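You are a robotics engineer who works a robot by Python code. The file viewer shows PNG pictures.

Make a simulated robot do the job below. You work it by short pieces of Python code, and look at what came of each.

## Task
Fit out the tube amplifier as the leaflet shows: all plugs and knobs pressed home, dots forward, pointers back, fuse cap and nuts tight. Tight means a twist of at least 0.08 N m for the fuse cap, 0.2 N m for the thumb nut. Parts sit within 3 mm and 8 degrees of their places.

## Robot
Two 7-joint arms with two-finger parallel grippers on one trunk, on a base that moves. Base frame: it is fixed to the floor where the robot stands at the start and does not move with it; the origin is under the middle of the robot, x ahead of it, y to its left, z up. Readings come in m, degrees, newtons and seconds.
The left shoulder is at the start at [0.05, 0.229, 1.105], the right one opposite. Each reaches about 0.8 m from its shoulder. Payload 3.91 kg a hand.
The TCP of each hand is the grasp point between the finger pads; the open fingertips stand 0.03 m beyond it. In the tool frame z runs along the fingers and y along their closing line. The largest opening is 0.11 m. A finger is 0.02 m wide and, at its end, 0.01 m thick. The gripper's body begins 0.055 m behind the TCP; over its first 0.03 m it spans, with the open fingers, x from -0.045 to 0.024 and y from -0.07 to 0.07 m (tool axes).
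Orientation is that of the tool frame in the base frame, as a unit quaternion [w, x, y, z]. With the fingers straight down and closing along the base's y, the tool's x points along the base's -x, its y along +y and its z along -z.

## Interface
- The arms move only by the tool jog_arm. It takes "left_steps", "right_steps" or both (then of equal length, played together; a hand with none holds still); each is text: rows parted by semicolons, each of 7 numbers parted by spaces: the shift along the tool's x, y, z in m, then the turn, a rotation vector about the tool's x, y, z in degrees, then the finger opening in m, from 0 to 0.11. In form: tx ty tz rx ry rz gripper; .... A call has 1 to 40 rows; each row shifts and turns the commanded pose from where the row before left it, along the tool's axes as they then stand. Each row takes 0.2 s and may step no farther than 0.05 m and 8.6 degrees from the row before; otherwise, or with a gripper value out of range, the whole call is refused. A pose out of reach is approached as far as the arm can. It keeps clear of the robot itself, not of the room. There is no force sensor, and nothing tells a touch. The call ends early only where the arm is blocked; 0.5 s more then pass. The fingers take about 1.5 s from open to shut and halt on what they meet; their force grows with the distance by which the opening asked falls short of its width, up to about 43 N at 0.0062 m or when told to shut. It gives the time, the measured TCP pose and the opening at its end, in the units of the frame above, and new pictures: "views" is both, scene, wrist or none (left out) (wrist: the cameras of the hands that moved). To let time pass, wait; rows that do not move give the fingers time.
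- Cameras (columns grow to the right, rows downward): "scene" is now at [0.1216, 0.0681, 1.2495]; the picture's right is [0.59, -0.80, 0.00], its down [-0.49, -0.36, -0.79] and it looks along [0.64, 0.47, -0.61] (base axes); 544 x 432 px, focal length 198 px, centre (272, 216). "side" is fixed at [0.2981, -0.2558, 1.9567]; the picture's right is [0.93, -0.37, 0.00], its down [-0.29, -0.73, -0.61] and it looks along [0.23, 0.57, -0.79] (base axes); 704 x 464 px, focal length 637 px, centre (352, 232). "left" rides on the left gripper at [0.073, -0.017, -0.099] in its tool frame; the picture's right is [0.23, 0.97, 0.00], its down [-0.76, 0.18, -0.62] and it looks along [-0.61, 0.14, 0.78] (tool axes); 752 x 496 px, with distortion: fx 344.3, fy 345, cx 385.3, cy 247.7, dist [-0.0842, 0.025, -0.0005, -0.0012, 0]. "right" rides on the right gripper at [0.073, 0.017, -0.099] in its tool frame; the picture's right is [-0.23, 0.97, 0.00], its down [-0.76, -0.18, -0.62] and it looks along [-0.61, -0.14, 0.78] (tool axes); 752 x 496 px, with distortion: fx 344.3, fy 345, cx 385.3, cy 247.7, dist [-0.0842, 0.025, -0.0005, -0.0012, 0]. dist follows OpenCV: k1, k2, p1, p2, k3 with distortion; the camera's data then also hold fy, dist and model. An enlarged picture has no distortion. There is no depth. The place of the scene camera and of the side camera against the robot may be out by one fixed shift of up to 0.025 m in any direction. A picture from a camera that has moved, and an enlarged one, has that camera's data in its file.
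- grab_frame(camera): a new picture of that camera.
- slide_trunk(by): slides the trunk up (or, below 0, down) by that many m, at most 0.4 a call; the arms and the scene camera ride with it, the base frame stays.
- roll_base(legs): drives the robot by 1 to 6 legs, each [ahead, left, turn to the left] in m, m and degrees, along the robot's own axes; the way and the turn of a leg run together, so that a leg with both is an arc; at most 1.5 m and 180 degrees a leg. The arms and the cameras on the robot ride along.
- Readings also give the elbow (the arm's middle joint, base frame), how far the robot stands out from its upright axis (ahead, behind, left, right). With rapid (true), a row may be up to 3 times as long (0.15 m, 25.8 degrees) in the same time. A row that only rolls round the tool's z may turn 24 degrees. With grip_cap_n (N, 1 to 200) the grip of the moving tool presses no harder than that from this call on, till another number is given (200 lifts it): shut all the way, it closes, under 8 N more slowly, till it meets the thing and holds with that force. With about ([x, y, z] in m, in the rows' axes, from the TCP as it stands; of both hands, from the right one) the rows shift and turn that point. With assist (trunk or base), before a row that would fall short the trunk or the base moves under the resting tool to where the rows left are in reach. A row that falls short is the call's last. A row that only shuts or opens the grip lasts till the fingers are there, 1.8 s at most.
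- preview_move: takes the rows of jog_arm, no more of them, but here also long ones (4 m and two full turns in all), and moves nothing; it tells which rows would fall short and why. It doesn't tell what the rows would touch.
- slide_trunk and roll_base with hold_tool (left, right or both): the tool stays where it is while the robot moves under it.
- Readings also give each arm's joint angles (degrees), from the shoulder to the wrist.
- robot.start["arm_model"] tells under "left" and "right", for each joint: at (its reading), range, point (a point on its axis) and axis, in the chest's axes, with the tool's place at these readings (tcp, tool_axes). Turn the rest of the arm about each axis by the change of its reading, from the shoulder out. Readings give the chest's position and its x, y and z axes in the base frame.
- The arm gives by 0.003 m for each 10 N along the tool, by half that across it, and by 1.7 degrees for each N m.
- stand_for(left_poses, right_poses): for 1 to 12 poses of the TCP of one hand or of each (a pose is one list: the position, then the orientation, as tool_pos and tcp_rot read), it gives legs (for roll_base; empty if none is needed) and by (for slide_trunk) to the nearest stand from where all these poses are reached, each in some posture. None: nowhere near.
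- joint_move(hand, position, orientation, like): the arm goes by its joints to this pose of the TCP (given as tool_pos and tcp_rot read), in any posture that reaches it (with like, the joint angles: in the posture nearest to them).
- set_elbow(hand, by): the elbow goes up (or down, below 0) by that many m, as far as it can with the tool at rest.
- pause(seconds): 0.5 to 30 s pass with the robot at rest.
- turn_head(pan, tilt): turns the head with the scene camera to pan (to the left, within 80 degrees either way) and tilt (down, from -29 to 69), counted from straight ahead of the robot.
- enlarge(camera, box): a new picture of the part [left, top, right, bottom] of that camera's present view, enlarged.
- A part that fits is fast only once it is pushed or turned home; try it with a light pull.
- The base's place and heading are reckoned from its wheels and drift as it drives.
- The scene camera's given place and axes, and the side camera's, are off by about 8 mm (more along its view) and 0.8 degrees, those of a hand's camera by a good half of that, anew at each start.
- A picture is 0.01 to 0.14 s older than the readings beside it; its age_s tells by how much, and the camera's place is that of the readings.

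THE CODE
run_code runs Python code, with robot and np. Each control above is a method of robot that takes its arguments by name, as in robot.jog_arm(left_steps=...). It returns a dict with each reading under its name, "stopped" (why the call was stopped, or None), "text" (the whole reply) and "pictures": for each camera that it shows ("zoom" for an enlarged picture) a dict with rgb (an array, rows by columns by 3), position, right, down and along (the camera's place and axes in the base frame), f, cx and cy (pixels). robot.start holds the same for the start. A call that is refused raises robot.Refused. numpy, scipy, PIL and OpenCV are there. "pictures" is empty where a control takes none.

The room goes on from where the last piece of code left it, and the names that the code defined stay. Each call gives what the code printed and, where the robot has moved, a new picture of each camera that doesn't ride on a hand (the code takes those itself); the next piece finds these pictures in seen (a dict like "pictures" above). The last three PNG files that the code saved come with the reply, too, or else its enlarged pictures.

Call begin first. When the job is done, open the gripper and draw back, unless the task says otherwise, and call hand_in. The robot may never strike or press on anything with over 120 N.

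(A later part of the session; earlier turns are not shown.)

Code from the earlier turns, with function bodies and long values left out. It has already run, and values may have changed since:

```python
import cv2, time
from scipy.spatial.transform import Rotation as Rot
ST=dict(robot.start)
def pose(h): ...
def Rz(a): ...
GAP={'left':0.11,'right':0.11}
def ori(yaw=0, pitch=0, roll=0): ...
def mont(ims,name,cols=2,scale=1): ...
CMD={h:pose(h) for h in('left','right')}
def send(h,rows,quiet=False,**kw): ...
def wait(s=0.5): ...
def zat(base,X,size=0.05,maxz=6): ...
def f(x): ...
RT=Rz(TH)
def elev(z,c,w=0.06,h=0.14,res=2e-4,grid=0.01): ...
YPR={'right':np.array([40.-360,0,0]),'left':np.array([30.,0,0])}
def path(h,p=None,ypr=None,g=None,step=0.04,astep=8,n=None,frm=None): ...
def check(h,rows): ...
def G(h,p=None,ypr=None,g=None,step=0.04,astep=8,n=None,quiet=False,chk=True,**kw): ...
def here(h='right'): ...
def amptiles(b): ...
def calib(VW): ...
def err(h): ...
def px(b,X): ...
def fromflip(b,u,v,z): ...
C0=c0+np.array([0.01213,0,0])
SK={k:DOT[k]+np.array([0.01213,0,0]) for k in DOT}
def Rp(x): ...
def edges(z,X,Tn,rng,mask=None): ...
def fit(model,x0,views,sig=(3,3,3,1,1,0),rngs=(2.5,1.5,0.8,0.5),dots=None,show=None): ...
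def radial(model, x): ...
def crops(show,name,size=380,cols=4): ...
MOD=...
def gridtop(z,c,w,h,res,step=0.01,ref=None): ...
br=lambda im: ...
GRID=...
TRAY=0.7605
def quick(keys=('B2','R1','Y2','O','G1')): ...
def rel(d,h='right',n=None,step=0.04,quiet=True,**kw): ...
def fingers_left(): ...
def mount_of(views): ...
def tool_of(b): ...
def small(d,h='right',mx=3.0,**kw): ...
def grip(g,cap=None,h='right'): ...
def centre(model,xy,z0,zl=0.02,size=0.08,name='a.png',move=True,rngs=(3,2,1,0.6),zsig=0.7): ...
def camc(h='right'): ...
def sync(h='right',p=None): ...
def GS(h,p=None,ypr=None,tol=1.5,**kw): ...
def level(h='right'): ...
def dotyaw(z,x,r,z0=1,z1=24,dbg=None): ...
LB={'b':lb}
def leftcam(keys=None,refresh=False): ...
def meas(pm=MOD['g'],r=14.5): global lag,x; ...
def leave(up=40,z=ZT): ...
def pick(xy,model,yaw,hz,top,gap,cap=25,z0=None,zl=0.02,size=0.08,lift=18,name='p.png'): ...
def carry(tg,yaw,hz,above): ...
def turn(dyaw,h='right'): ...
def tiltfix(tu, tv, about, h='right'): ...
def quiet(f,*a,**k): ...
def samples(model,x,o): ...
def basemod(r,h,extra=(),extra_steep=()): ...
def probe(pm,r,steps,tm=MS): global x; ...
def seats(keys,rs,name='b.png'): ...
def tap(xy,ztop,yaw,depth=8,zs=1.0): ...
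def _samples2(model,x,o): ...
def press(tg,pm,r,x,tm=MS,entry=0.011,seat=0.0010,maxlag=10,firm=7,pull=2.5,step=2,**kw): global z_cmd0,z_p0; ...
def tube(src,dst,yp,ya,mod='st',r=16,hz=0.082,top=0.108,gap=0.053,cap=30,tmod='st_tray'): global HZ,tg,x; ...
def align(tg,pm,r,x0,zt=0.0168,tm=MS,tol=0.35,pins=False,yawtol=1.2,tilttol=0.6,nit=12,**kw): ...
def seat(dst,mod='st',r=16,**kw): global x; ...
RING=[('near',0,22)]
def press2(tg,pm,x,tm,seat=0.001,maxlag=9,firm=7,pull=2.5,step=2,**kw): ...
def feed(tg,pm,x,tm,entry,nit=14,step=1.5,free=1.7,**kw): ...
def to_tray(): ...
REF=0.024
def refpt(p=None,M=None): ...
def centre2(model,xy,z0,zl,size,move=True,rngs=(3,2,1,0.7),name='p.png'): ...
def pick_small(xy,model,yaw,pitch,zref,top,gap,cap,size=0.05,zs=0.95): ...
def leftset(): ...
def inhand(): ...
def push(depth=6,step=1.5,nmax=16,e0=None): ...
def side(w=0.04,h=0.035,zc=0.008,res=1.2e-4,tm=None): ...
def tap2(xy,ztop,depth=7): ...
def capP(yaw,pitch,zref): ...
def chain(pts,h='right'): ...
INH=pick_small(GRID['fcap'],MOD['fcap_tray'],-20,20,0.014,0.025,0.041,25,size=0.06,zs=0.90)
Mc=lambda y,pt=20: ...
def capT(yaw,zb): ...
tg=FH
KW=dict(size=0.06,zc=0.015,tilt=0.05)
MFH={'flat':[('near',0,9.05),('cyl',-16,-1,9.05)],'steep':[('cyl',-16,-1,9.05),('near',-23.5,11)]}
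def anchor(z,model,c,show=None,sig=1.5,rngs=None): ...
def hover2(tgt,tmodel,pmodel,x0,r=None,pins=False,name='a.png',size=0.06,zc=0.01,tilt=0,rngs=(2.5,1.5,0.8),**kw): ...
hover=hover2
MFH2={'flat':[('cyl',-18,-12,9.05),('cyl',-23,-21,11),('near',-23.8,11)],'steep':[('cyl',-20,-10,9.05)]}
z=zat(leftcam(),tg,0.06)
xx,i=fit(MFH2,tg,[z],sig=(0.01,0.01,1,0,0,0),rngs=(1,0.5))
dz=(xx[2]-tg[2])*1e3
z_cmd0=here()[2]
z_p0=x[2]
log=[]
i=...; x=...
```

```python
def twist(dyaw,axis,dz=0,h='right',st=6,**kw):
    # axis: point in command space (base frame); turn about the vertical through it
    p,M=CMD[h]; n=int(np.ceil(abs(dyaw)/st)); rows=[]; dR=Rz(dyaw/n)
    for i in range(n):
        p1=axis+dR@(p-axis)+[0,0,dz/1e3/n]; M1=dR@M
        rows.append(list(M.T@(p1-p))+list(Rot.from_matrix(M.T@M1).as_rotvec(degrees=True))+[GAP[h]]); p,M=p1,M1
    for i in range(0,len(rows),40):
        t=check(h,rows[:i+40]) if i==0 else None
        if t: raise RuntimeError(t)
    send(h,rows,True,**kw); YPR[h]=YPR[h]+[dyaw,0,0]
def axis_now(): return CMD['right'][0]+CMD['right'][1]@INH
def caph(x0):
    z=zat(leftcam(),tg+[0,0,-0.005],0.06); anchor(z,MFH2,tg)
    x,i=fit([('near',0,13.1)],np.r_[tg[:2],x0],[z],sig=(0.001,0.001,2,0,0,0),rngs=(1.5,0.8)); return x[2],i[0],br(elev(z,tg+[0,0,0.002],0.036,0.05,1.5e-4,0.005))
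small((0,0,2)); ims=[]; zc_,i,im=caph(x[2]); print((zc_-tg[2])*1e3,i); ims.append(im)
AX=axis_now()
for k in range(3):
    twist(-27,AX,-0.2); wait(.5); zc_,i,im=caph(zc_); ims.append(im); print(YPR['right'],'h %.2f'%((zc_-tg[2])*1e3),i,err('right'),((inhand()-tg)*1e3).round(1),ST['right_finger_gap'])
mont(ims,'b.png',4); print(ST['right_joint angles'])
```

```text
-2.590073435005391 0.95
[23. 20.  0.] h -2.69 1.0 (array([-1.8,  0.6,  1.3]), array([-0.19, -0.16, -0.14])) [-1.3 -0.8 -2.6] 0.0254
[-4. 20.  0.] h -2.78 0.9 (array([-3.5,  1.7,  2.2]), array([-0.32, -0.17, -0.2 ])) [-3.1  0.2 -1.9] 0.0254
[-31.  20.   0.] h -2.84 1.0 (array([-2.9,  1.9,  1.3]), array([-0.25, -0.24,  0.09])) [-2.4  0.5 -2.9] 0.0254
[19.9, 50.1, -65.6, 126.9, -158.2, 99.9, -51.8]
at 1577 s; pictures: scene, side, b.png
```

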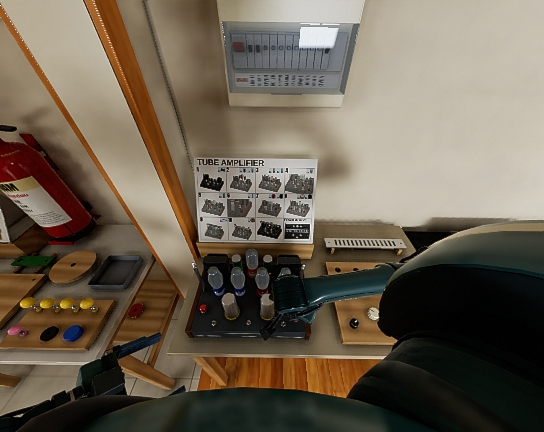

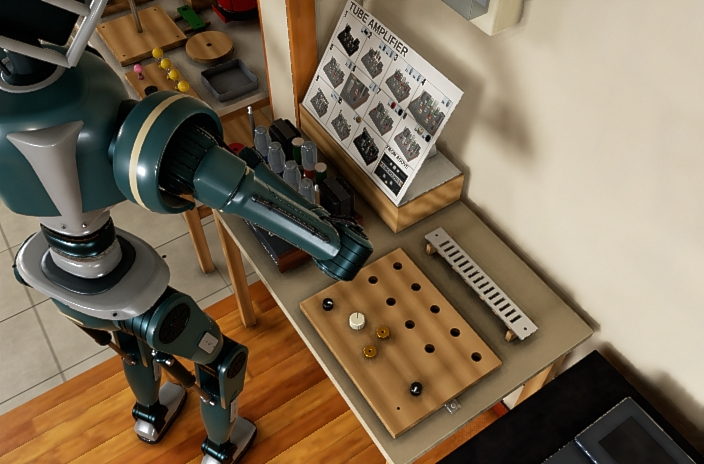

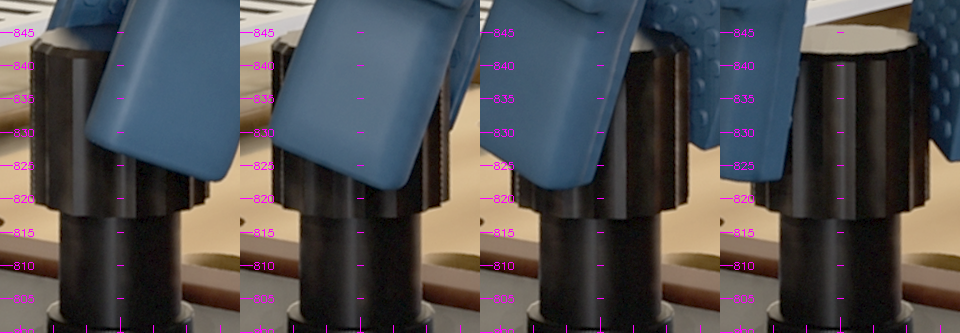

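```python
def recentre(model,c,zl,size,zref):
    b=camc(); z=zat(b,c+[0,0,zl],size); x,inl=fit(model,c,[z],sig=(3,3,0.2,0,0,0),rngs=(3,2,1,0.7)); p,M=tool_of(b)
    d=(x[:3]+[0,0,zref]-refpt(p,M))*1e3; return d,inl[0]
def strip(): 
    z=zat(leftcam(),tg+[0,0,-0.005],0.06); anchor(z,MFH2,tg)
    x,i=fit([('near',0,13.1)],np.r_[tg[:2],zc_],[z],sig=(0.001,0.001,2,0,0,0),rngs=(1.2,0.8)); d=tg-z.o; d[2]=0; d/=np.linalg.norm(d)
    return x[2],br(z.warp(np.r_[tg[:2],x[2]+0.0005],(d[1],-d[0],0),(0,0,-1),0.03,0.009,1e-4)[0])
def stroke(cap=18,y0=50,n=3,da=27):
    global zc_
    grip(0.039); small((0,0,-err('right')[0][2]*0)); twist(y0-YPR['right'][0],axis_now()); wait(.5)
    c=np.r_[tg[:2],zc_]
    for it in range(3):
        d,inl=recentre(MOD['fcap']['steep'],c,0.012,0.06,0.013); 
        if np.linalg.norm(d)<1.0 or inl<0.3: break
        assert np.linalg.norm(d)<7; small(d); wait(.5)
    print('recentred',d.round(1),inl); quiet(grip,0.0,cap); AX=CMD['right'][0]+CMD['right'][1]@(np.array([0,0,REF])+(RT.T@pose('right')[1]).T@(d/1e3))
    zc_,im=strip(); ims=[im]; hs=['%.2f'%((zc_-tg[2])*1e3)]
    for k in range(n):
        twist(-da,AX,-0.08); wait(.5); zc_,im=strip(); ims.append(im); hs.append('%.2f (%.1f)'%((zc_-tg[2])*1e3,err('right')[1][2]))
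    print(hs,ST['right_finger_gap']); return ims
ims=stroke()+stroke(); mont(ims,'b.png',4)
```

```text
gap 0.0385
recentred [-0.2 -0.7 -0.2] 0.88
['-2.88', '-3.01 (0.0)', '-3.11 (0.1)', '-3.27 (-0.1)'] 0.026
gap 0.0389
recentred [-0.7  0.4  0. ] 0.86
['-3.23', '-3.34 (-0.0)', '-3.45 (-0.0)', '-3.56 (0.2)'] 0.0261
at 1604 s; pictures: scene, side, b.png
```

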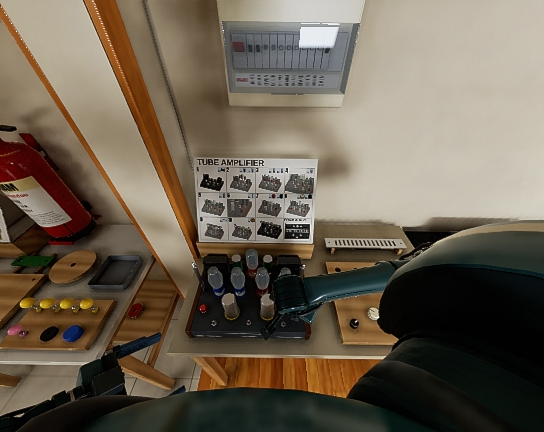

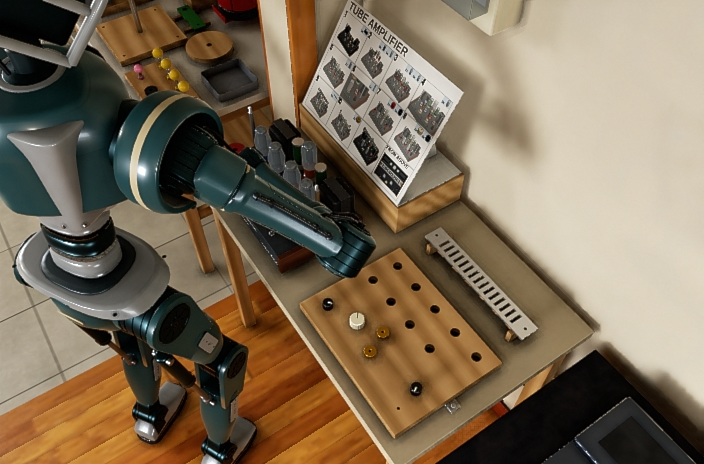

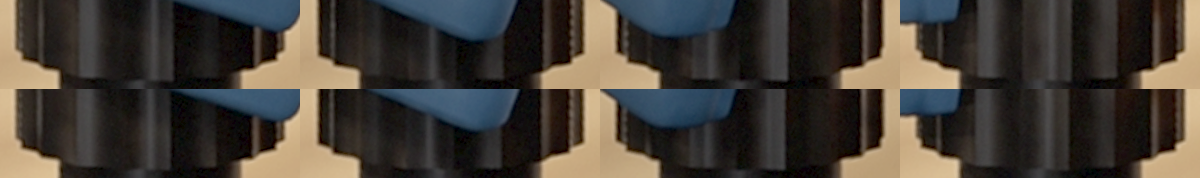

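```python
ims=[]
for s_ in range(4):
    z0_=zc_; ims+=stroke()
    if z0_-zc_<0.00022: break
mont(ims,'b.png',4)
```

```text
gap 0.039
recentred [ 0.5 -0.3  0.1] 0.83
['-3.59', '-3.69 (0.7)', '-3.80 (0.2)', '-3.88 (0.0)'] 0.0263
gap 0.0394
recentred [ 0.5 -0.6  0.2] 0.83
['-3.95', '-4.08 (0.3)', '-4.14 (0.2)', '-4.25 (0.0)'] 0.0261
gap 0.0393
recentred [0.4 0.1 0.4] 0.77
['-4.27', '-4.34 (0.2)', '-4.47 (0.2)', '-4.58 (0.3)'] 0.0258
gap 0.0389
recentred [-0.3  0.6  0.6] 0.83
['-4.62', '-4.73 (0.6)', '-4.81 (0.5)', '-4.90 (0.8)'] 0.0261
at 1657 s; pictures: scene, side, b.png
```

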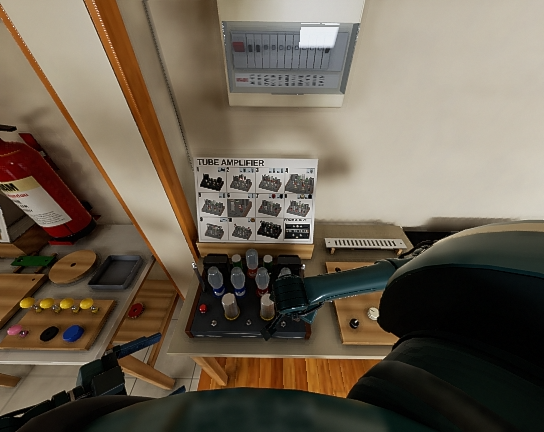

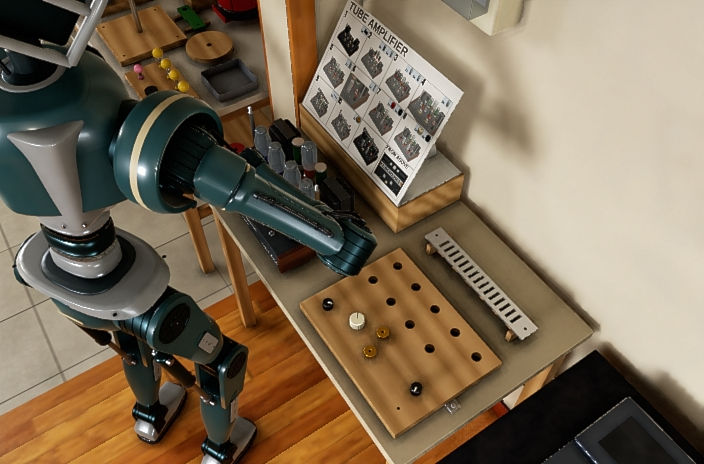

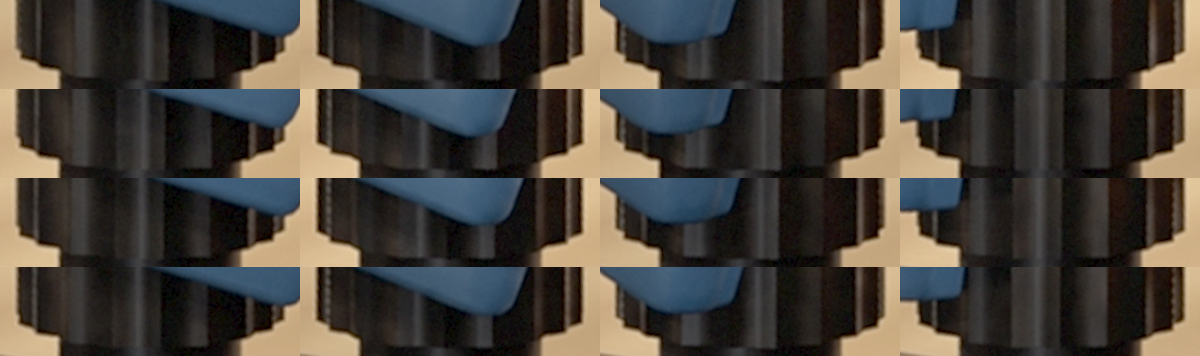

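```python
ims=[]
for s_ in range(3):
    z0_=zc_; ims+=stroke(); print(err('right'))
    if z0_-zc_<0.00022: break
mont(ims,'b.png',4)
```

```text
gap 0.0388
recentred [0.1 0.4 1. ] 0.77
['-4.92', '-5.02 (0.5)', '-5.18 (0.6)', '-5.29 (0.7)'] 0.0258
(array([-2.4,  5.1,  0.4]), array([-0.38, -0.31,  0.65]))
gap 0.0388
recentred [-0.3 -0.3 -0.3] 0.78
['-5.28', '-5.37 (1.0)', '-5.47 (0.5)', '-5.60 (0.8)'] 0.0264
(array([-4.9,  5.9,  1. ]), array([-0.23,  0.14,  0.77]))
gap 0.0393
recentred [-0.   0.2 -0.8] 0.77
['-5.60', '-5.74 (0.3)', '-5.84 (1.0)', '-5.91 (1.0)'] 0.0264
(array([-6.2,  4.6,  0.4]), array([-0.35, -0.06,  1.  ]))
at 1702 s; pictures: scene, side, b.png
```

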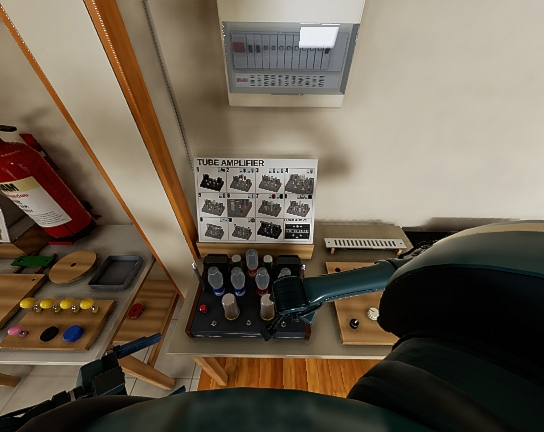

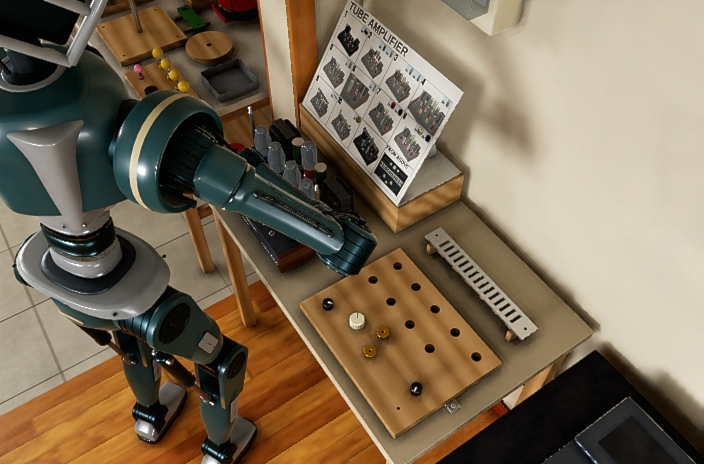

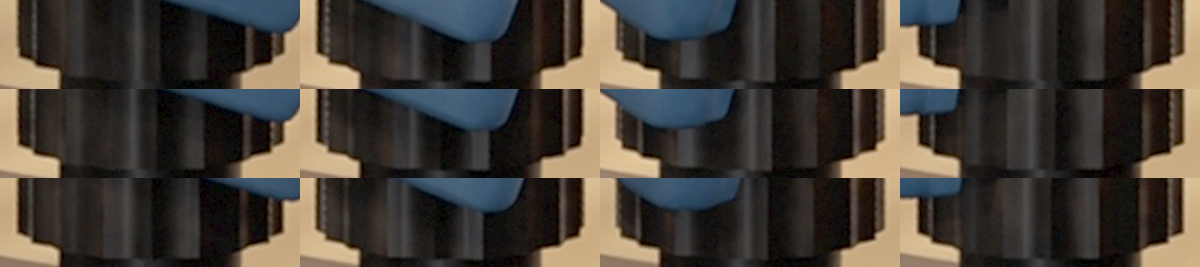

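```python
ims=[]
for s_ in range(4):
    z0_=zc_; ims+=stroke(); print(err('right'),(inhand()-tg)*1e3)
    if z0_-zc_<0.00022: break
mont(ims,'b.png',4)
```

```text
gap 0.0393
recentred [-0.3 -0.9 -0.8] 0.75
['-5.95', '-6.05 (0.5)', '-6.14 (0.8)', '-6.23 (1.1)'] 0.0258
(array([-8. ,  6.8,  2.2]), array([-0.44,  0.36,  1.08])) [-0.4774  0.421  -5.7043]
gap 0.0391
recentred [-0.  -0.5 -0.5] 0.77
['-6.27', '-6.38 (1.0)', '-6.51 (0.8)', '-6.61 (0.9)'] 0.0255
(array([-7.1,  6.4,  2.2]), array([-0.53,  0.4 ,  0.95])) [-0.6273  0.2721 -5.1011]
gap 0.0388
recentred [ 0.2  0.8 -0. ] 0.81
['-6.64', '-6.70 (1.3)', '-6.77 (1.0)', '-6.95 (1.0)'] 0.0259
(array([-5.5,  4.9,  3.1]), array([-0.56,  0.02,  0.96])) [-0.1972  0.2186 -6.449 ]
gap 0.0391
recentred [ 0.3  0.  -0. ] 0.81
['-7.02', '-7.11 (1.2)', '-7.10 (1.6)', '-7.05 (1.4)'] 0.0263
(array([-9. ,  4.7,  3.1]), array([-0.57, -0.09,  1.43])) [-2.0063  0.373  -6.6324]
at 1757 s; pictures: scene, side, b.png
```

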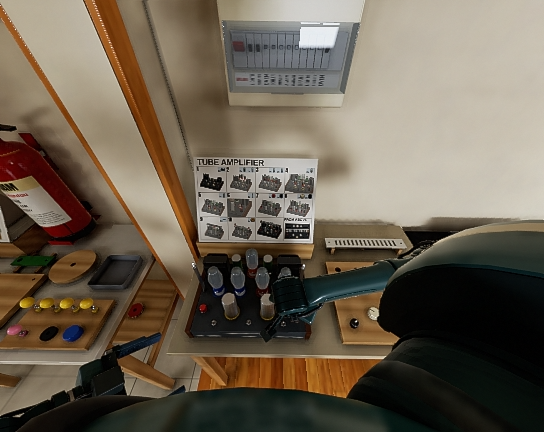

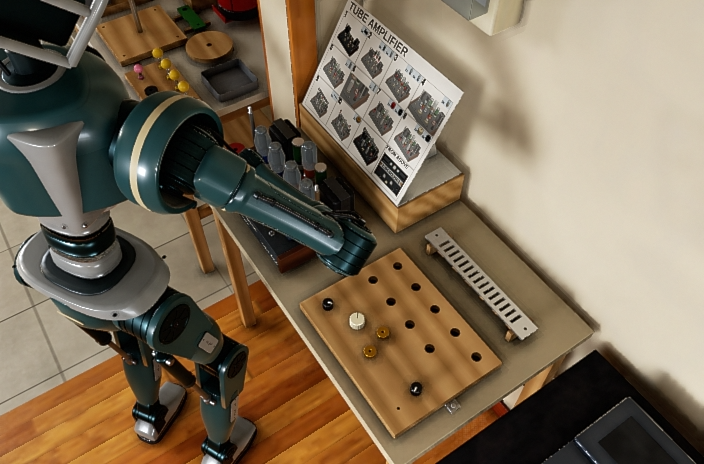

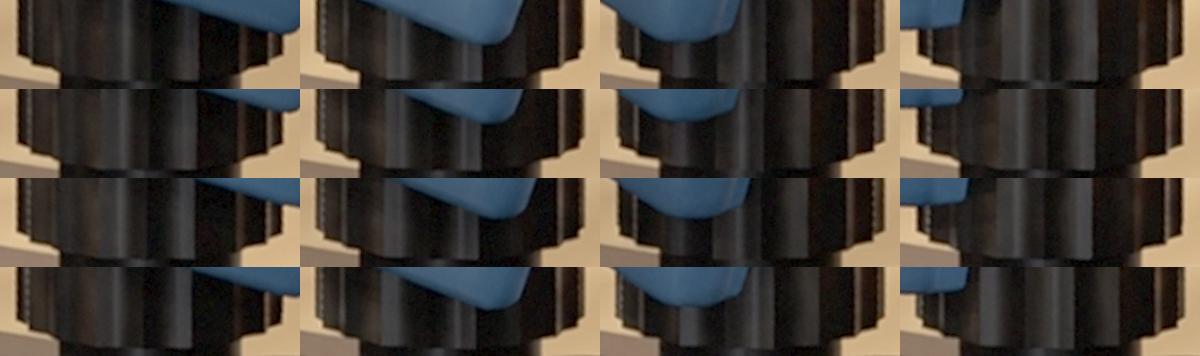

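```python
ims=stroke(cap=25,y0=10,n=5,da=8); mont(ims,'b.png',3); print(err('right'))
grip(0.039); print(err('right'))
```

```text
gap 0.039
recentred [ 0.4 -0.3 -0. ] 0.8
['-7.12', '-7.07 (1.5)', '-7.10 (1.6)', '-7.11 (1.7)', '-7.10 (1.8)', '-7.08 (1.5)'] 0.0262
(array([-10.5,   5.2,   3.4]), array([-0.74, -0.37,  1.48]))
gap 0.0392
(array([-9.5,  3.4,  2.7]), array([-0.88, -0.2 ,  1.21]))
at 1771 s; pictures: scene, side, b.png
```

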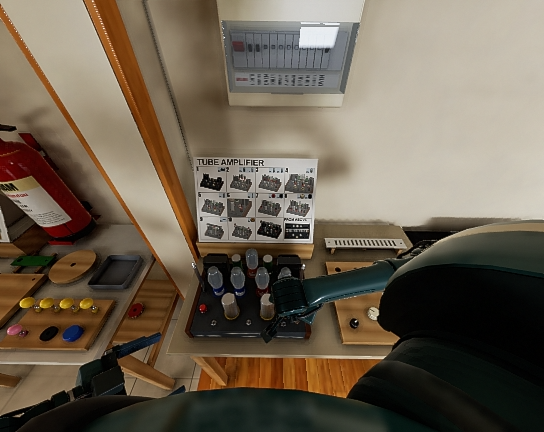

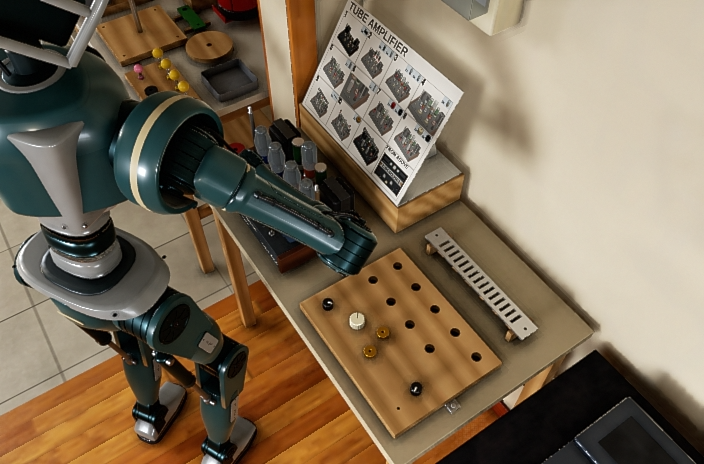

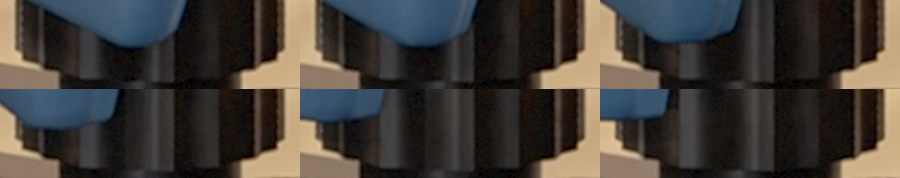

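```python
CMD['right']=pose('right'); small((0,0,30)); G('right',here()+[-0.015,0,0.02],quiet=True); G('right',(0.62,0.37,0.92),(-20,5,0),quiet=True)
sync('left'); G('left',(0.47,0.86,0.96),(-55,56,0),quiet=True); G('left',(0.56,0.925,0.912),(-78,58,0)); wait(1); l=leftset(); print(l.o)
c=np.r_[SK['Y1'][:2],0.799]; z=zat(l,c,0.06); print(anchor(z,RING,c,rngs=(4,2.5,1.2,0.6))); LB['b'].o=z.o.copy()
SH={'sL':np.r_[C0[:2]+[-0.096,0.098],0.8012],'sM':np.r_[C0[:2]+[-0.093,0],0.8012],'sR':np.r_[C0[:2]+[-0.096,-0.098],0.8012]}
l=leftcam(); mont([br(elev(zat(l,p,0.04),p+[0,0,0.005],0.025,0.025,1e-4,0.005)) for p in SH.values()],'b.png',3)
def knobmod(r,h): return [('near',0,r-0.25),('cyl',2,h-3,r-0.1),('far',h-1,r-0.3)]
MOD['k_tray']=knobmod(11.6,20); MOD['c_tray']=knobmod(16,18)
def pointer(z,x,h,r,dark=False):
    c=np.r_[x[:2],x[2]+h]; im,X=z.top(c,2*r/1e3,None,1e-4); g=cv2.GaussianBlur(im.astype(np.float32).mean(2),(0,0),1); n=g.shape[0]; yy,xx=np.mgrid[:n,:n]-(n-1)/2
    m=np.hypot(xx,yy)<(r-2.2)*10; med=np.median(g[m]); s=(med-g) if dark else (g-med); mk=m&(s>0.5*np.percentile(s[m],98.5))
    nl,lab,st,ce=cv2.connectedComponentsWithStats(mk.astype(np.uint8)); mk=lab==1+np.argmax(st[1:,4])
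    P=np.c_[-yy[mk],-xx[mk]]; mu=P.mean(0); w,V=np.linalg.eigh(np.cov(P.T)); v=V[:,1]*np.sign(V[:,1]@mu); pointer.im=im
    return round(float(np.degrees(np.arctan2(v[1],v[0]))),1),round(float(np.sqrt(w[1]/w[0])),1)
INH=pick_small(GRID['kA'],MOD['k_tray'],-51,0,0.012,0.021,0.037,35,size=0.055,zs=0.90); print(INH,pointer(centre2.z,pick_small.x,0.020,11.6))
```

```text
l cmd [0.56  0.925 0.912] err [ 0.9  2.7 -0.1] deg [ 0.1  0.2 -0.4] gap 0.1099
[0.5168 1.042  0.9057]
(array([-0.1,  0.1, -0.4]), 0.85)
r at [0.6105 0.3035 0.8295] first [-0.7  1.  -0.2] now [-0.7  1.  -0.2] [-0.04  0.16 -0.1 ]
[8.0, 91.3, -69.3, 125.0, -135.1, 43.1, -44.5]
part [0.6115 0.3034 0.7556] inl [0.44] from ref [  1.37  -1.01 -48.99]
part [0.6109 0.3026 0.755 ] inl [0.64] from ref [  0.11  -0.25 -18.66]
part [0.6118 0.3026 0.7547] inl [0.61] from ref [ -1.15  -0.36 -18.84]
gap 0.0226
part [0.6099 0.3016 0.7569] inl [0.55] from ref [ -0.42  -0.09 -17.71]
[ 0.0002 -0.0003  0.0417] (-53.2, 4.0)
at 1796 s; pictures: scene, side, b.png, p.png
```

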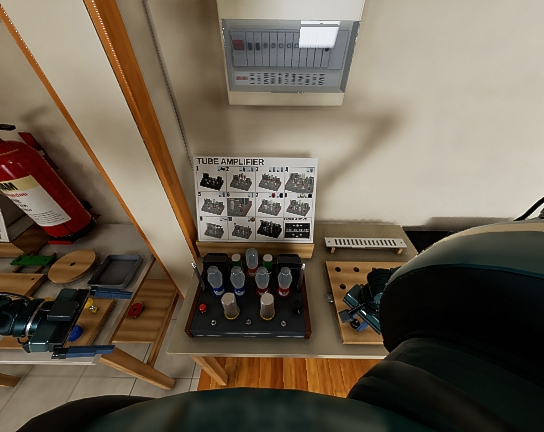

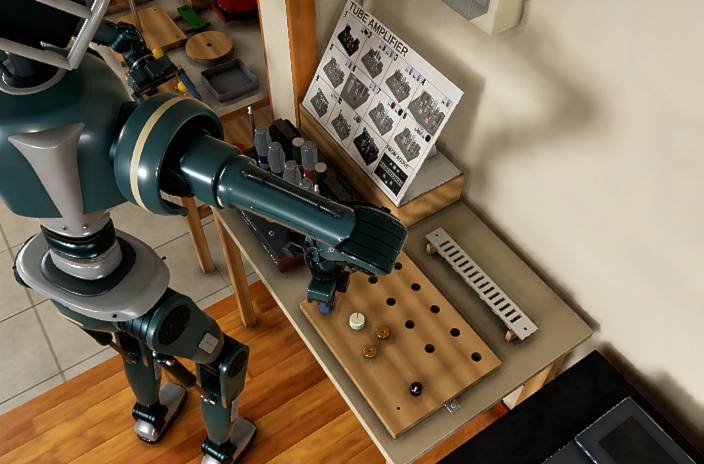

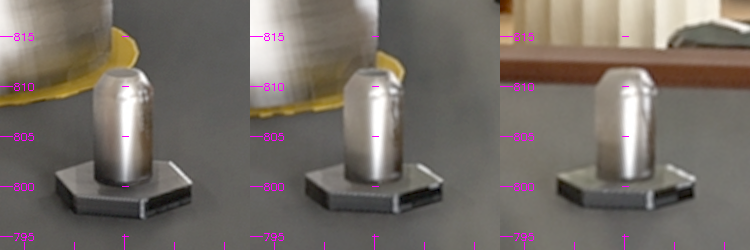

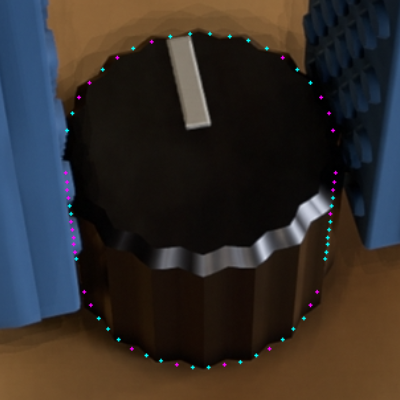

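```python
def centre2(model,xy,z0,zl,size,move=True,rngs=(3,2,1,0.7),name='p.png'):
    c=np.r_[xy,z0]; b=camc(); z=zat(b,c+[0,0,zl],size); show=[]
    x,inl=fit(model,c,[z],sig=(3,3,0,0,0,0),rngs=rngs,show=show); p,M=tool_of(b)
    d=(x[:3]-refpt(p,M))*1e3; print('part',x[:3],'inl',inl,'from ref',d.round(2),radial(model,x)); crops(show,name,400); centre2.z=z; centre2.tool=(p,M)
    if move:
        assert np.hypot(*d[:2])<6 and inl[0]>0.25
        small([d[0],d[1],0])
    return x,d
MOD['k_tray']=knobmod(11.35,19.3)
x,d=centre2(MOD['k_tray'],GRID['kA'],TRAY,0.01,0.055,move=False); p,M=centre2.tool; INH=M.T@(x[:3]-p); pa_=pointer(centre2.z,x,0.0193,11.6); print(INH,pa_)
small((0,0,9)); G('right',here()+[0,0,0.1],quiet=True)
yw=YPR['right'][0]-pa_[0]; print(yw)
def knobT(p,yaw,dz): return p+[0,0,dz]-RT.T@ori(yaw,0)@INH
print(chain([((0.60,0.42,0.94),(yw,0,0)),((0.575,0.53,0.94),(yw,0,0)),(knobT(SH['sL'],yw,0.10),(yw,0,0)),(knobT(SH['sL'],yw,0.0),(yw,0,0))]))
```

```text
part [0.6091 0.3032 0.7605] inl [0.53] from ref [ -1.23   1.58 -14.08] {0: 0.04, 1: -0.08, 2: 0.16}
[0.002  0.0001 0.0381] (-53.1, 4.1)
2.1000000000000014
(11, None)
at 1799 s; pictures: scene, side, p.png
```

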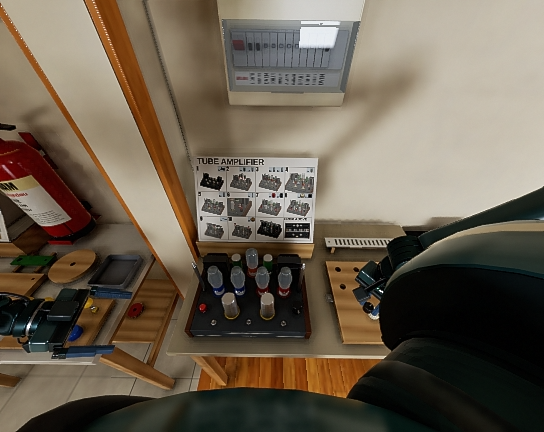

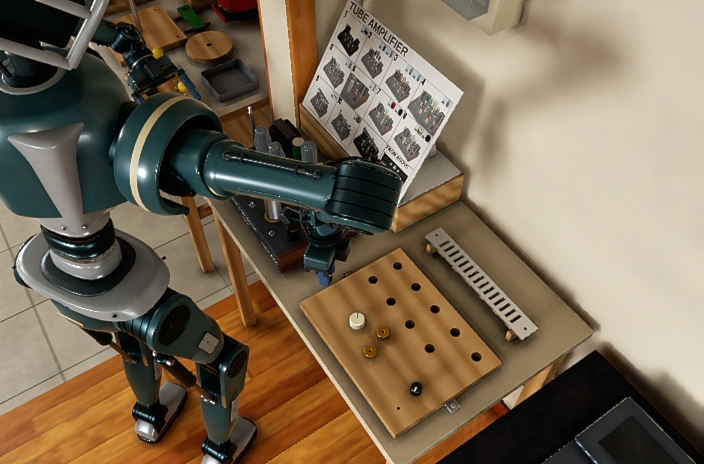

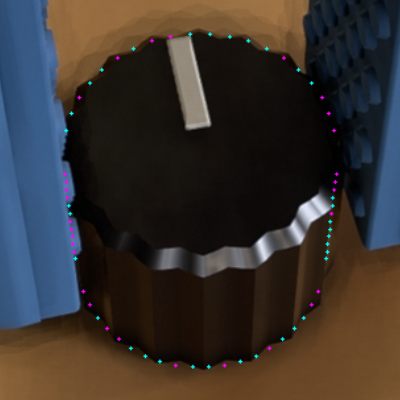

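```python
def hover3(tgt,tmodel,pmodel,x0,r=None,pins=False,name='a.png',size=0.06,zc=0.01,tilt=0,rngs=(2.5,1.5,0.8),ring=None,**kw):
    show=[]; l=leftcam(); zl=zat(l,tgt+[0,0,zc],size*1.2); b=camc()
    c=np.r_[SK[ring][:2],0.799]; zq=zat(b,c,0.06); ar=anchor(zq,RING,c,None,rngs=(2.5,1.5,0.8,0.5)); b.o=zq.o; zr=zat(b,tgt+[0,0,zc],size)
    al=anchor(zl,tmodel,tgt,show); A=[];B=[];X=[];inl=[]
    for z in(zl,zr):
        x,i=fit(pmodel,x0[:3],[z],sig=(2,2,2,0,0,0) if z is zl else (2,2,0,0,0,0),rngs=rngs,show=show); d=x[:3]-z.o; n=np.array([d[1],-d[0]])/np.hypot(*d[:2]); A.append(n);B.append(n@x[:2]);X.append(x[:3]);inl+=i
    uv=np.linalg.solve(A,B); d=X[0]-zl.o; zz=zl.o[2]+d[2]*np.hypot(*(uv-zl.o[:2]))/np.hypot(*d[:2]); x=np.r_[uv,zz,0,0,0]
    crops(show,name,420); print('anchors',al,ar,'| part-target mm',((x[:3]-tgt)*1e3).round(2),'inl',inl); hover.tool=tool_of(b); hover.z=(zl,zr)
    return x
hover=hover3
MSH=[('cyl',1,7.5,3.0),('far',10.4,1.6)]
MOD['k']={'flat':[('cyl',1,4.5,11.5),('near',0,11.3)],'steep':MOD['k_tray']}
def to_shaft(k,yw):
    global tg
    tg=SH[k]
    G('right',(0.60,0.42,0.945),(yw,0,0),quiet=True); G('right',(0.58,0.50,0.945),quiet=True); wait(.5); sync()
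    GS('right',knobT(tg,yw,0.104)-[0.004,0,0]); GS('right',knobT(tg,yw,0.04)-[0.003,0,0]); small((tg+[0,0,0.022]-inhand())*1e3); wait(.5); print(ST['right_joint angles'])
to_shaft('sL',yw)
KW=dict(size=0.055,zc=0.015,ring='Y1')
x=hover(tg,MSH,MOD['k'],inhand(),rngs=(3,2,1.2,0.8),**KW); print((inhand()-tg)*1e3,pointer(hover.z[1],x,0.0193,11.6))
mont([side(0.04,0.045,0.015),br(gridtop(hover.z[1],tg+[0,0,0.0104],0.04,0.045,1.2e-4,0.005,tg))],'b.png',2)
```

```text
r at [0.594  0.7135 0.9433] first [-4.6 -0.6  1.1] now [ 1.  -0.1 -0.4] [-0.22  0.13 -0.15]
r at [0.595  0.7135 0.8793] first [ 3.4 -0.9 -1.1] now [-1.5  0.8 -0.4] [-0.22  0.13 -0.15]
[47.3, 18.7, -78.4, 95.5, -130.1, 90.0, -79.4]
anchors (array([ 0.3,  0.2, -0.3]), 0.94) (array([ 0.2,  0.9, -0.2]), 0.65) | part-target mm [ 0.46 -0.11 21.75] inl [1.0, 0.52]
[-0.0971  0.7714 20.7251] (-0.1, 4.6)
at 1812 s; pictures: scene, side, a.png, b.png
```

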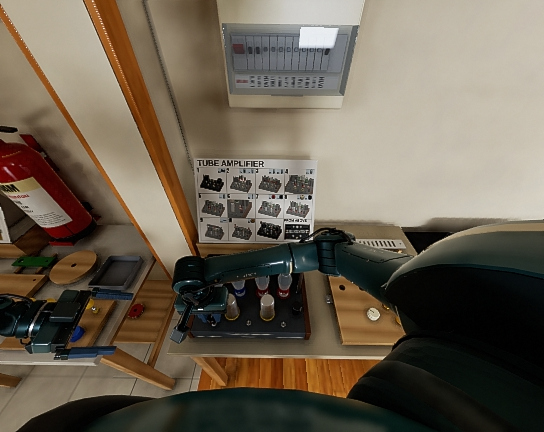

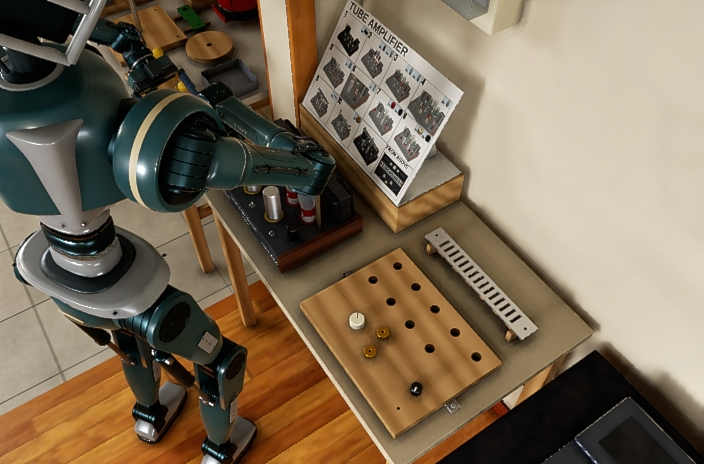

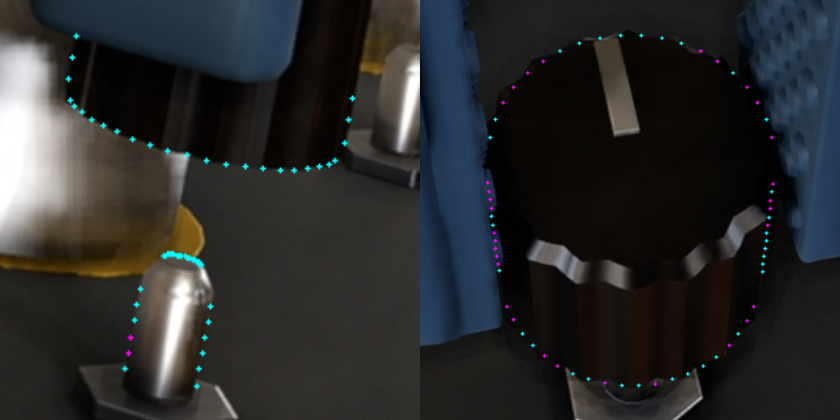

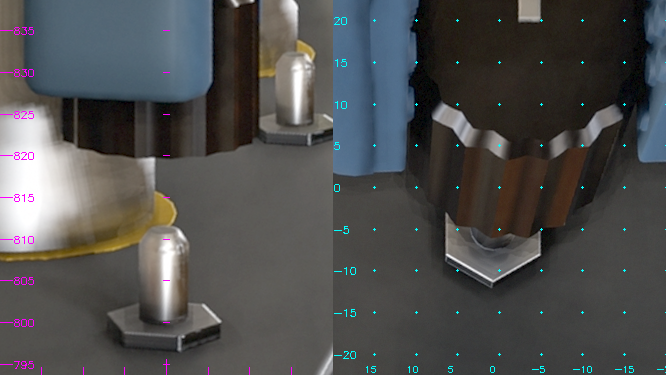

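```python
MSH2=[('cyl',0.8,3.5,3.0)]
def knob_on(mod,r,h,dark=False):
    global x,z_cmd0,z_p0
    z=zat(leftcam(),tg,0.05); anchor(z,MSH,tg); LB['b'].o=z.o.copy()
    x=align(tg,MOD[mod],None,x[:3],zt=0.0125,tm=MSH2,tol=0.6,nit=6,**KW)
    z_cmd0=here()[2]; z_p0=x[2]
    x=feed(tg,MOD[mod],x,MSH2,0.0072,**KW)
    e=push(6); i1=side(); small((0,0,e+1.5)); wait(.5); i2=side(); print('pull',err('right')[0][2]-push.e0)
    small((0,0,-7.5)); small((0,0,5.5)); wait(.5); i3=side()
    b=camc(); z=zat(b,tg+[0,0,0.015],0.055); print('pointer',pointer(z,tg,h,r,dark)); mont([i1,i2,i3],'b.png',3)
knob_on('k',11.6,0.0193)
```

```text
[[0.4, -0.1, 9.2], [0.4, -0.2, 1.2], [0.6, -0.0, -0.4], [-0.4, 0.1, 0.6]]
anchors (array([ 0.1, -0. ,  0.1]), 0.67) (array([-0.6, -0.5, -0.2]), 0.7) | part-target mm [-0.4   0.08 13.14] inl [0.96, 0.52]

['-0.4,0.1 h13.1 l0.0', '-0.3,-0.4 h10.9 l-0.7', '-0.5,1.3 h10.0 l-0.1', '0.9,-0.1 h10.0 l0.3', '0.9,-0.8 h8.9 l-0.4', '-0.2,0.5 h9.0 l0.0', '-0.3,-0.1 h6.9 l-0.6']
height/lag ['6.8/1.1', '2.6/-1.6', '1.7/-1.0', '-0.1/-1.3', '-0.2/0.1', '-0.2/1.6', '-0.2/3.1', '-0.2/4.6', '-0.2/6.1']
pull -1.566493391433852
pointer (-0.5, 4.5)
at 1835 s; pictures: scene, side, a.png, b.png
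```

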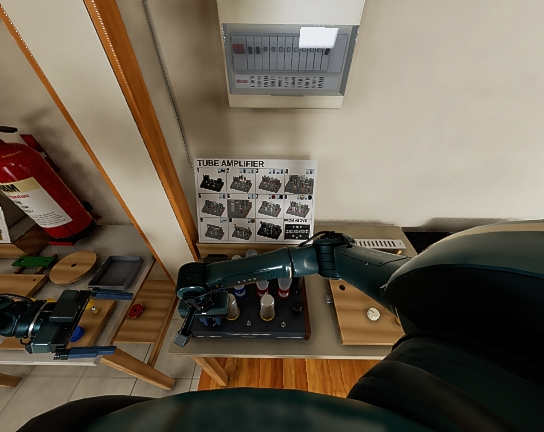

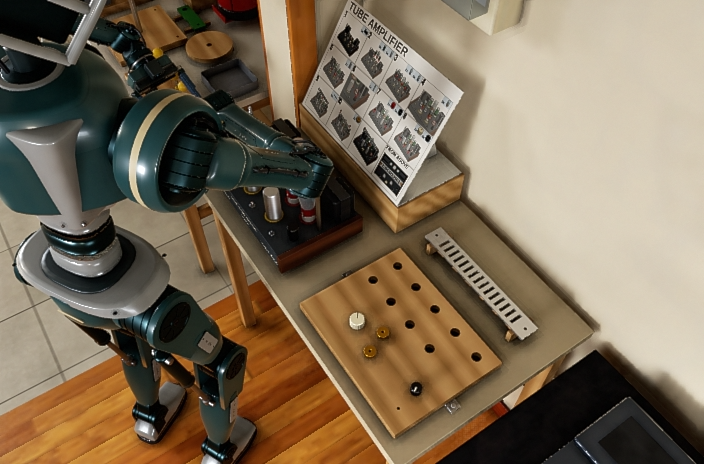

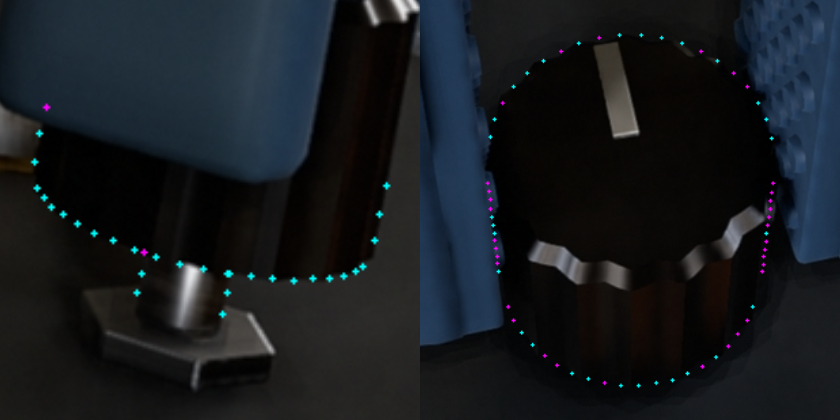

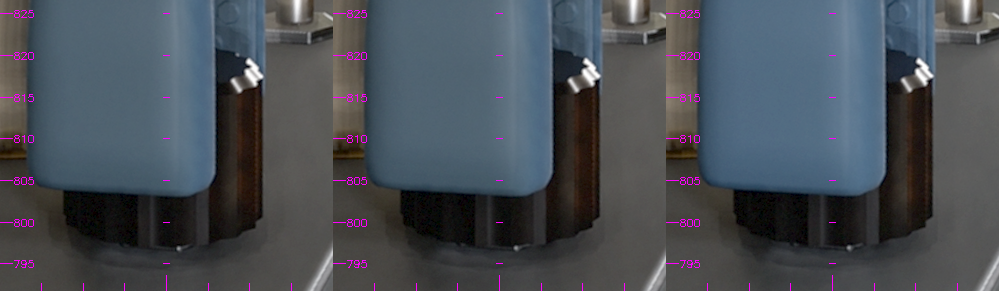

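```python
small((0,0,3.8)); wait(.5); print('pulled',(inhand()-tg)[2]*1e3); i1=side(); small((0,0,-8.5)); small((0,0,6)); wait(.5); i2=side(); mont([i1,i2],'b.png',2)
def leave_knob(g):
    grip(g); small((0,0,24)); G('right',here()+[-0.006,0,0.02],quiet=True); G('right',(*here()[:2],0.945),quiet=True); G('right',(0.585,0.50,0.945),quiet=True); G('right',(0.63,0.37,0.93),quiet=True)
leave_knob(0.031)
def get_knob(k,mod,r,h,yaw,gap,dark=False):
    global INH
    INH=quiet(pick_small,GRID[k],MOD[mod],yaw,0,0.012,h+0.002,gap,35,size=0.06,zs=0.90); print(quiet.txt[-400:])
    pa_=pointer(centre2.z,pick_small.x,h,r,dark); print(INH,pa_); small((0,0,9)); G('right',here()+[0,0,0.11],quiet=True)
    return YPR['right'][0]-pa_[0]
yw=get_knob('kB','k_tray',11.6,0.0193,-151,0.037); print(yw)
G('right',(0.65,0.25,0.93),(yw-30,0,0),quiet=True)
to_shaft('sR',yw)
KW=dict(size=0.055,zc=0.015,ring='Y2')
x=hover(tg,MSH,MOD['k'],inhand(),rngs=(3,2,1.2,0.8),**KW); print((inhand()-tg)*1e3,pointer(hover.z[1],x,0.0193,11.6))
```

```text
pulled 4.2250802895039685
gap 0.0302
25 0.0454 0.7605] inl [0.48] from ref [ -0.12  -1.7  -43.15] {0: 0.02, 1: 0.04, 2: 0.08}
part [0.651  0.0453 0.7605] inl [0.61] from ref [ -1.17   0.75 -13.49] {0: -0.0, 1: 0.01, 2: -0.0}
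part [0.6512 0.0452 0.7605] inl [0.58] from ref [  0.08   0.57 -11.97] {0: -0.02, 1: -0.03, 2: -0.05}
gap 0.0226
part [0.6511 0.0454 0.7605] inl [0.61] from ref [ -0.27   0.54 -12.44] {0: 0.01, 1: 0.04, 2: 0.17}

[ 0.     -0.0006  0.0364] (-150.6, 3.9)
-0.4000000000000057
r at [0.592  0.5181 0.9416] first [0.5 1.  1.1] now [ 0.2  0.1 -0.5] [ 0.02  0.23 -0.07]
r at [0.593  0.5181 0.8776] first [-0.6 -0.6  0.7] now [-0.6 -0.6  0.7] [ 0.02  0.23 -0.07]
[35.6, 54.7, -77.7, 125.6, -133.7, 81.2, -78.7]
anchors (array([-0.2, -0. ,  0. ]), 0.91) (array([-0.2,  0.4, -0.1]), 0.85) | part-target mm [-0.13  0.15 21.01] inl [1.0, 0.48]
[-1.2255  0.4816 20.6561] (0.4, 4.7)
at 1883 s; pictures: scene, side, b.png, p.png, a.png
```

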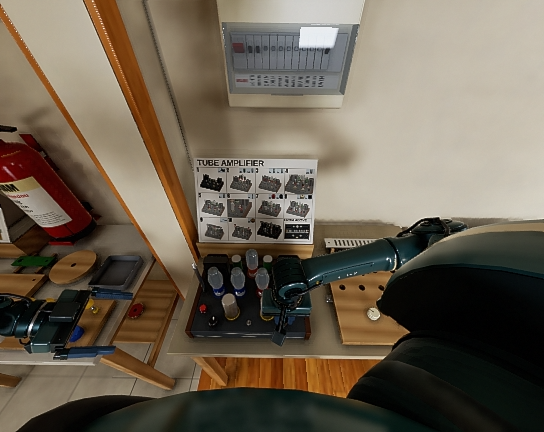

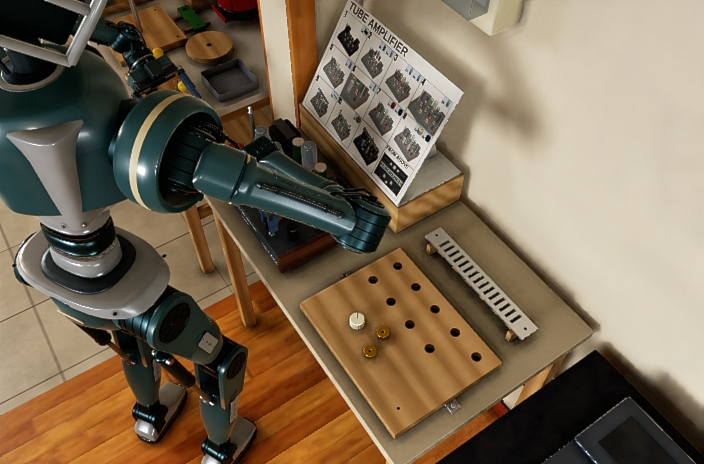

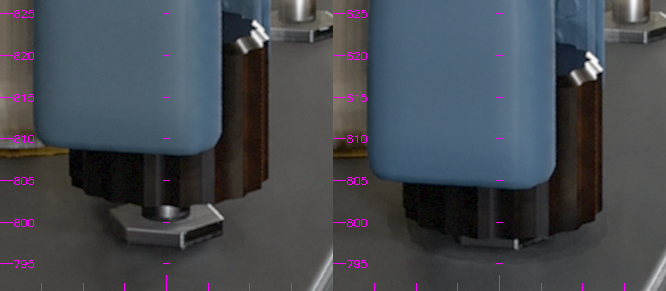

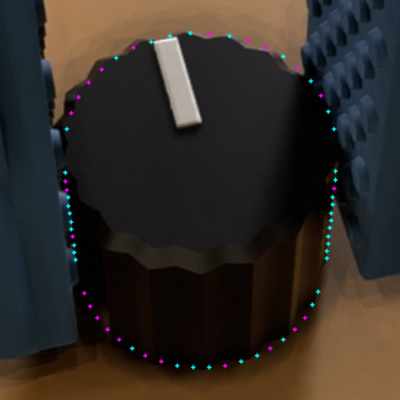

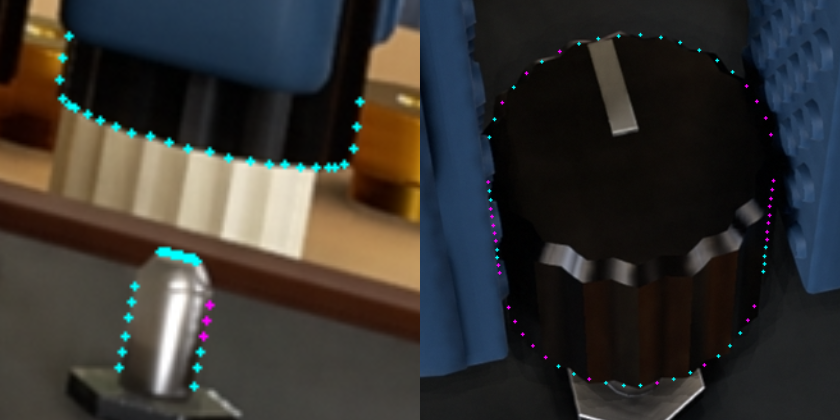

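```python
def kh(z0,r=11.3):
    z=zat(leftcam(),tg+[0,0,0.005],0.05); x,i=fit([('near',0,r)],np.r_[tg[:2],z0],[z],sig=(0.001,0.001,3,0,0,0),rngs=(1.6,1,0.6)); return x[2],i[0]
def knob_feed(mod):
    global x,z_cmd0,z_p0
    z=zat(leftcam(),tg,0.05); anchor(z,MSH,tg); LB['b'].o=z.o.copy()
    x=align(tg,MOD[mod],None,x[:3],zt=0.0125,tm=MSH2,tol=0.6,nit=6,**KW)
    z_cmd0=here()[2]; z_p0=x[2]
    x=feed(tg,MOD[mod],x,MSH2,0.0072,**KW)
def steps(ds):
    out=[]
    for d in ds:
        small((0,0,d)); wait(.5); out.append('%.1f/%.1f'%((inhand()-tg)[2]*1e3,err('right')[0][2]))
    print('reading height/err',out)
knob_feed('k')
steps([-1.5]*5+[-2.5]*3); i1=side()
steps([2.5,2.5]+[0.7]*9); i2=side(); mont([i1,i2],'b.png',2)
```

```text
[[-0.1, 0.1, 8.5], [-0.5, -0.1, 1.4], [0.4, 0.1, 0.4]]
anchors (array([0., 0., 0.]), 1.0) (array([-0.1,  0.6,  0.1]), 0.85) | part-target mm [ 0.44  0.07 12.85] inl [0.96, 0.5]

['0.4,0.1 h12.9 l0.0', '0.4,-0.0 h10.8 l-0.6', '0.4,-0.2 h8.7 l-1.2', '0.3,0.1 h7.3 l-1.1', '-0.3,0.1 h6.3 l-0.5']
reading height/err ['4.2/-1.7', '2.6/-1.8', '1.6/-1.3', '-0.8/-2.2', '-0.6/-0.5', '-0.6/2.0', '-0.6/4.5', '-0.6/7.0']
reading height/err ['-0.6/4.5', '-0.6/2.0', '-0.6/1.3', '-0.5/0.7', '-0.5/-0.0', '-0.5/-0.7', '-0.5/-1.4', '-0.5/-2.1', '-0.5/-2.8', '3.8/0.8', '1.7/-2.0']
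at 1908 s; pictures: scene, side, a.png, b.png
```

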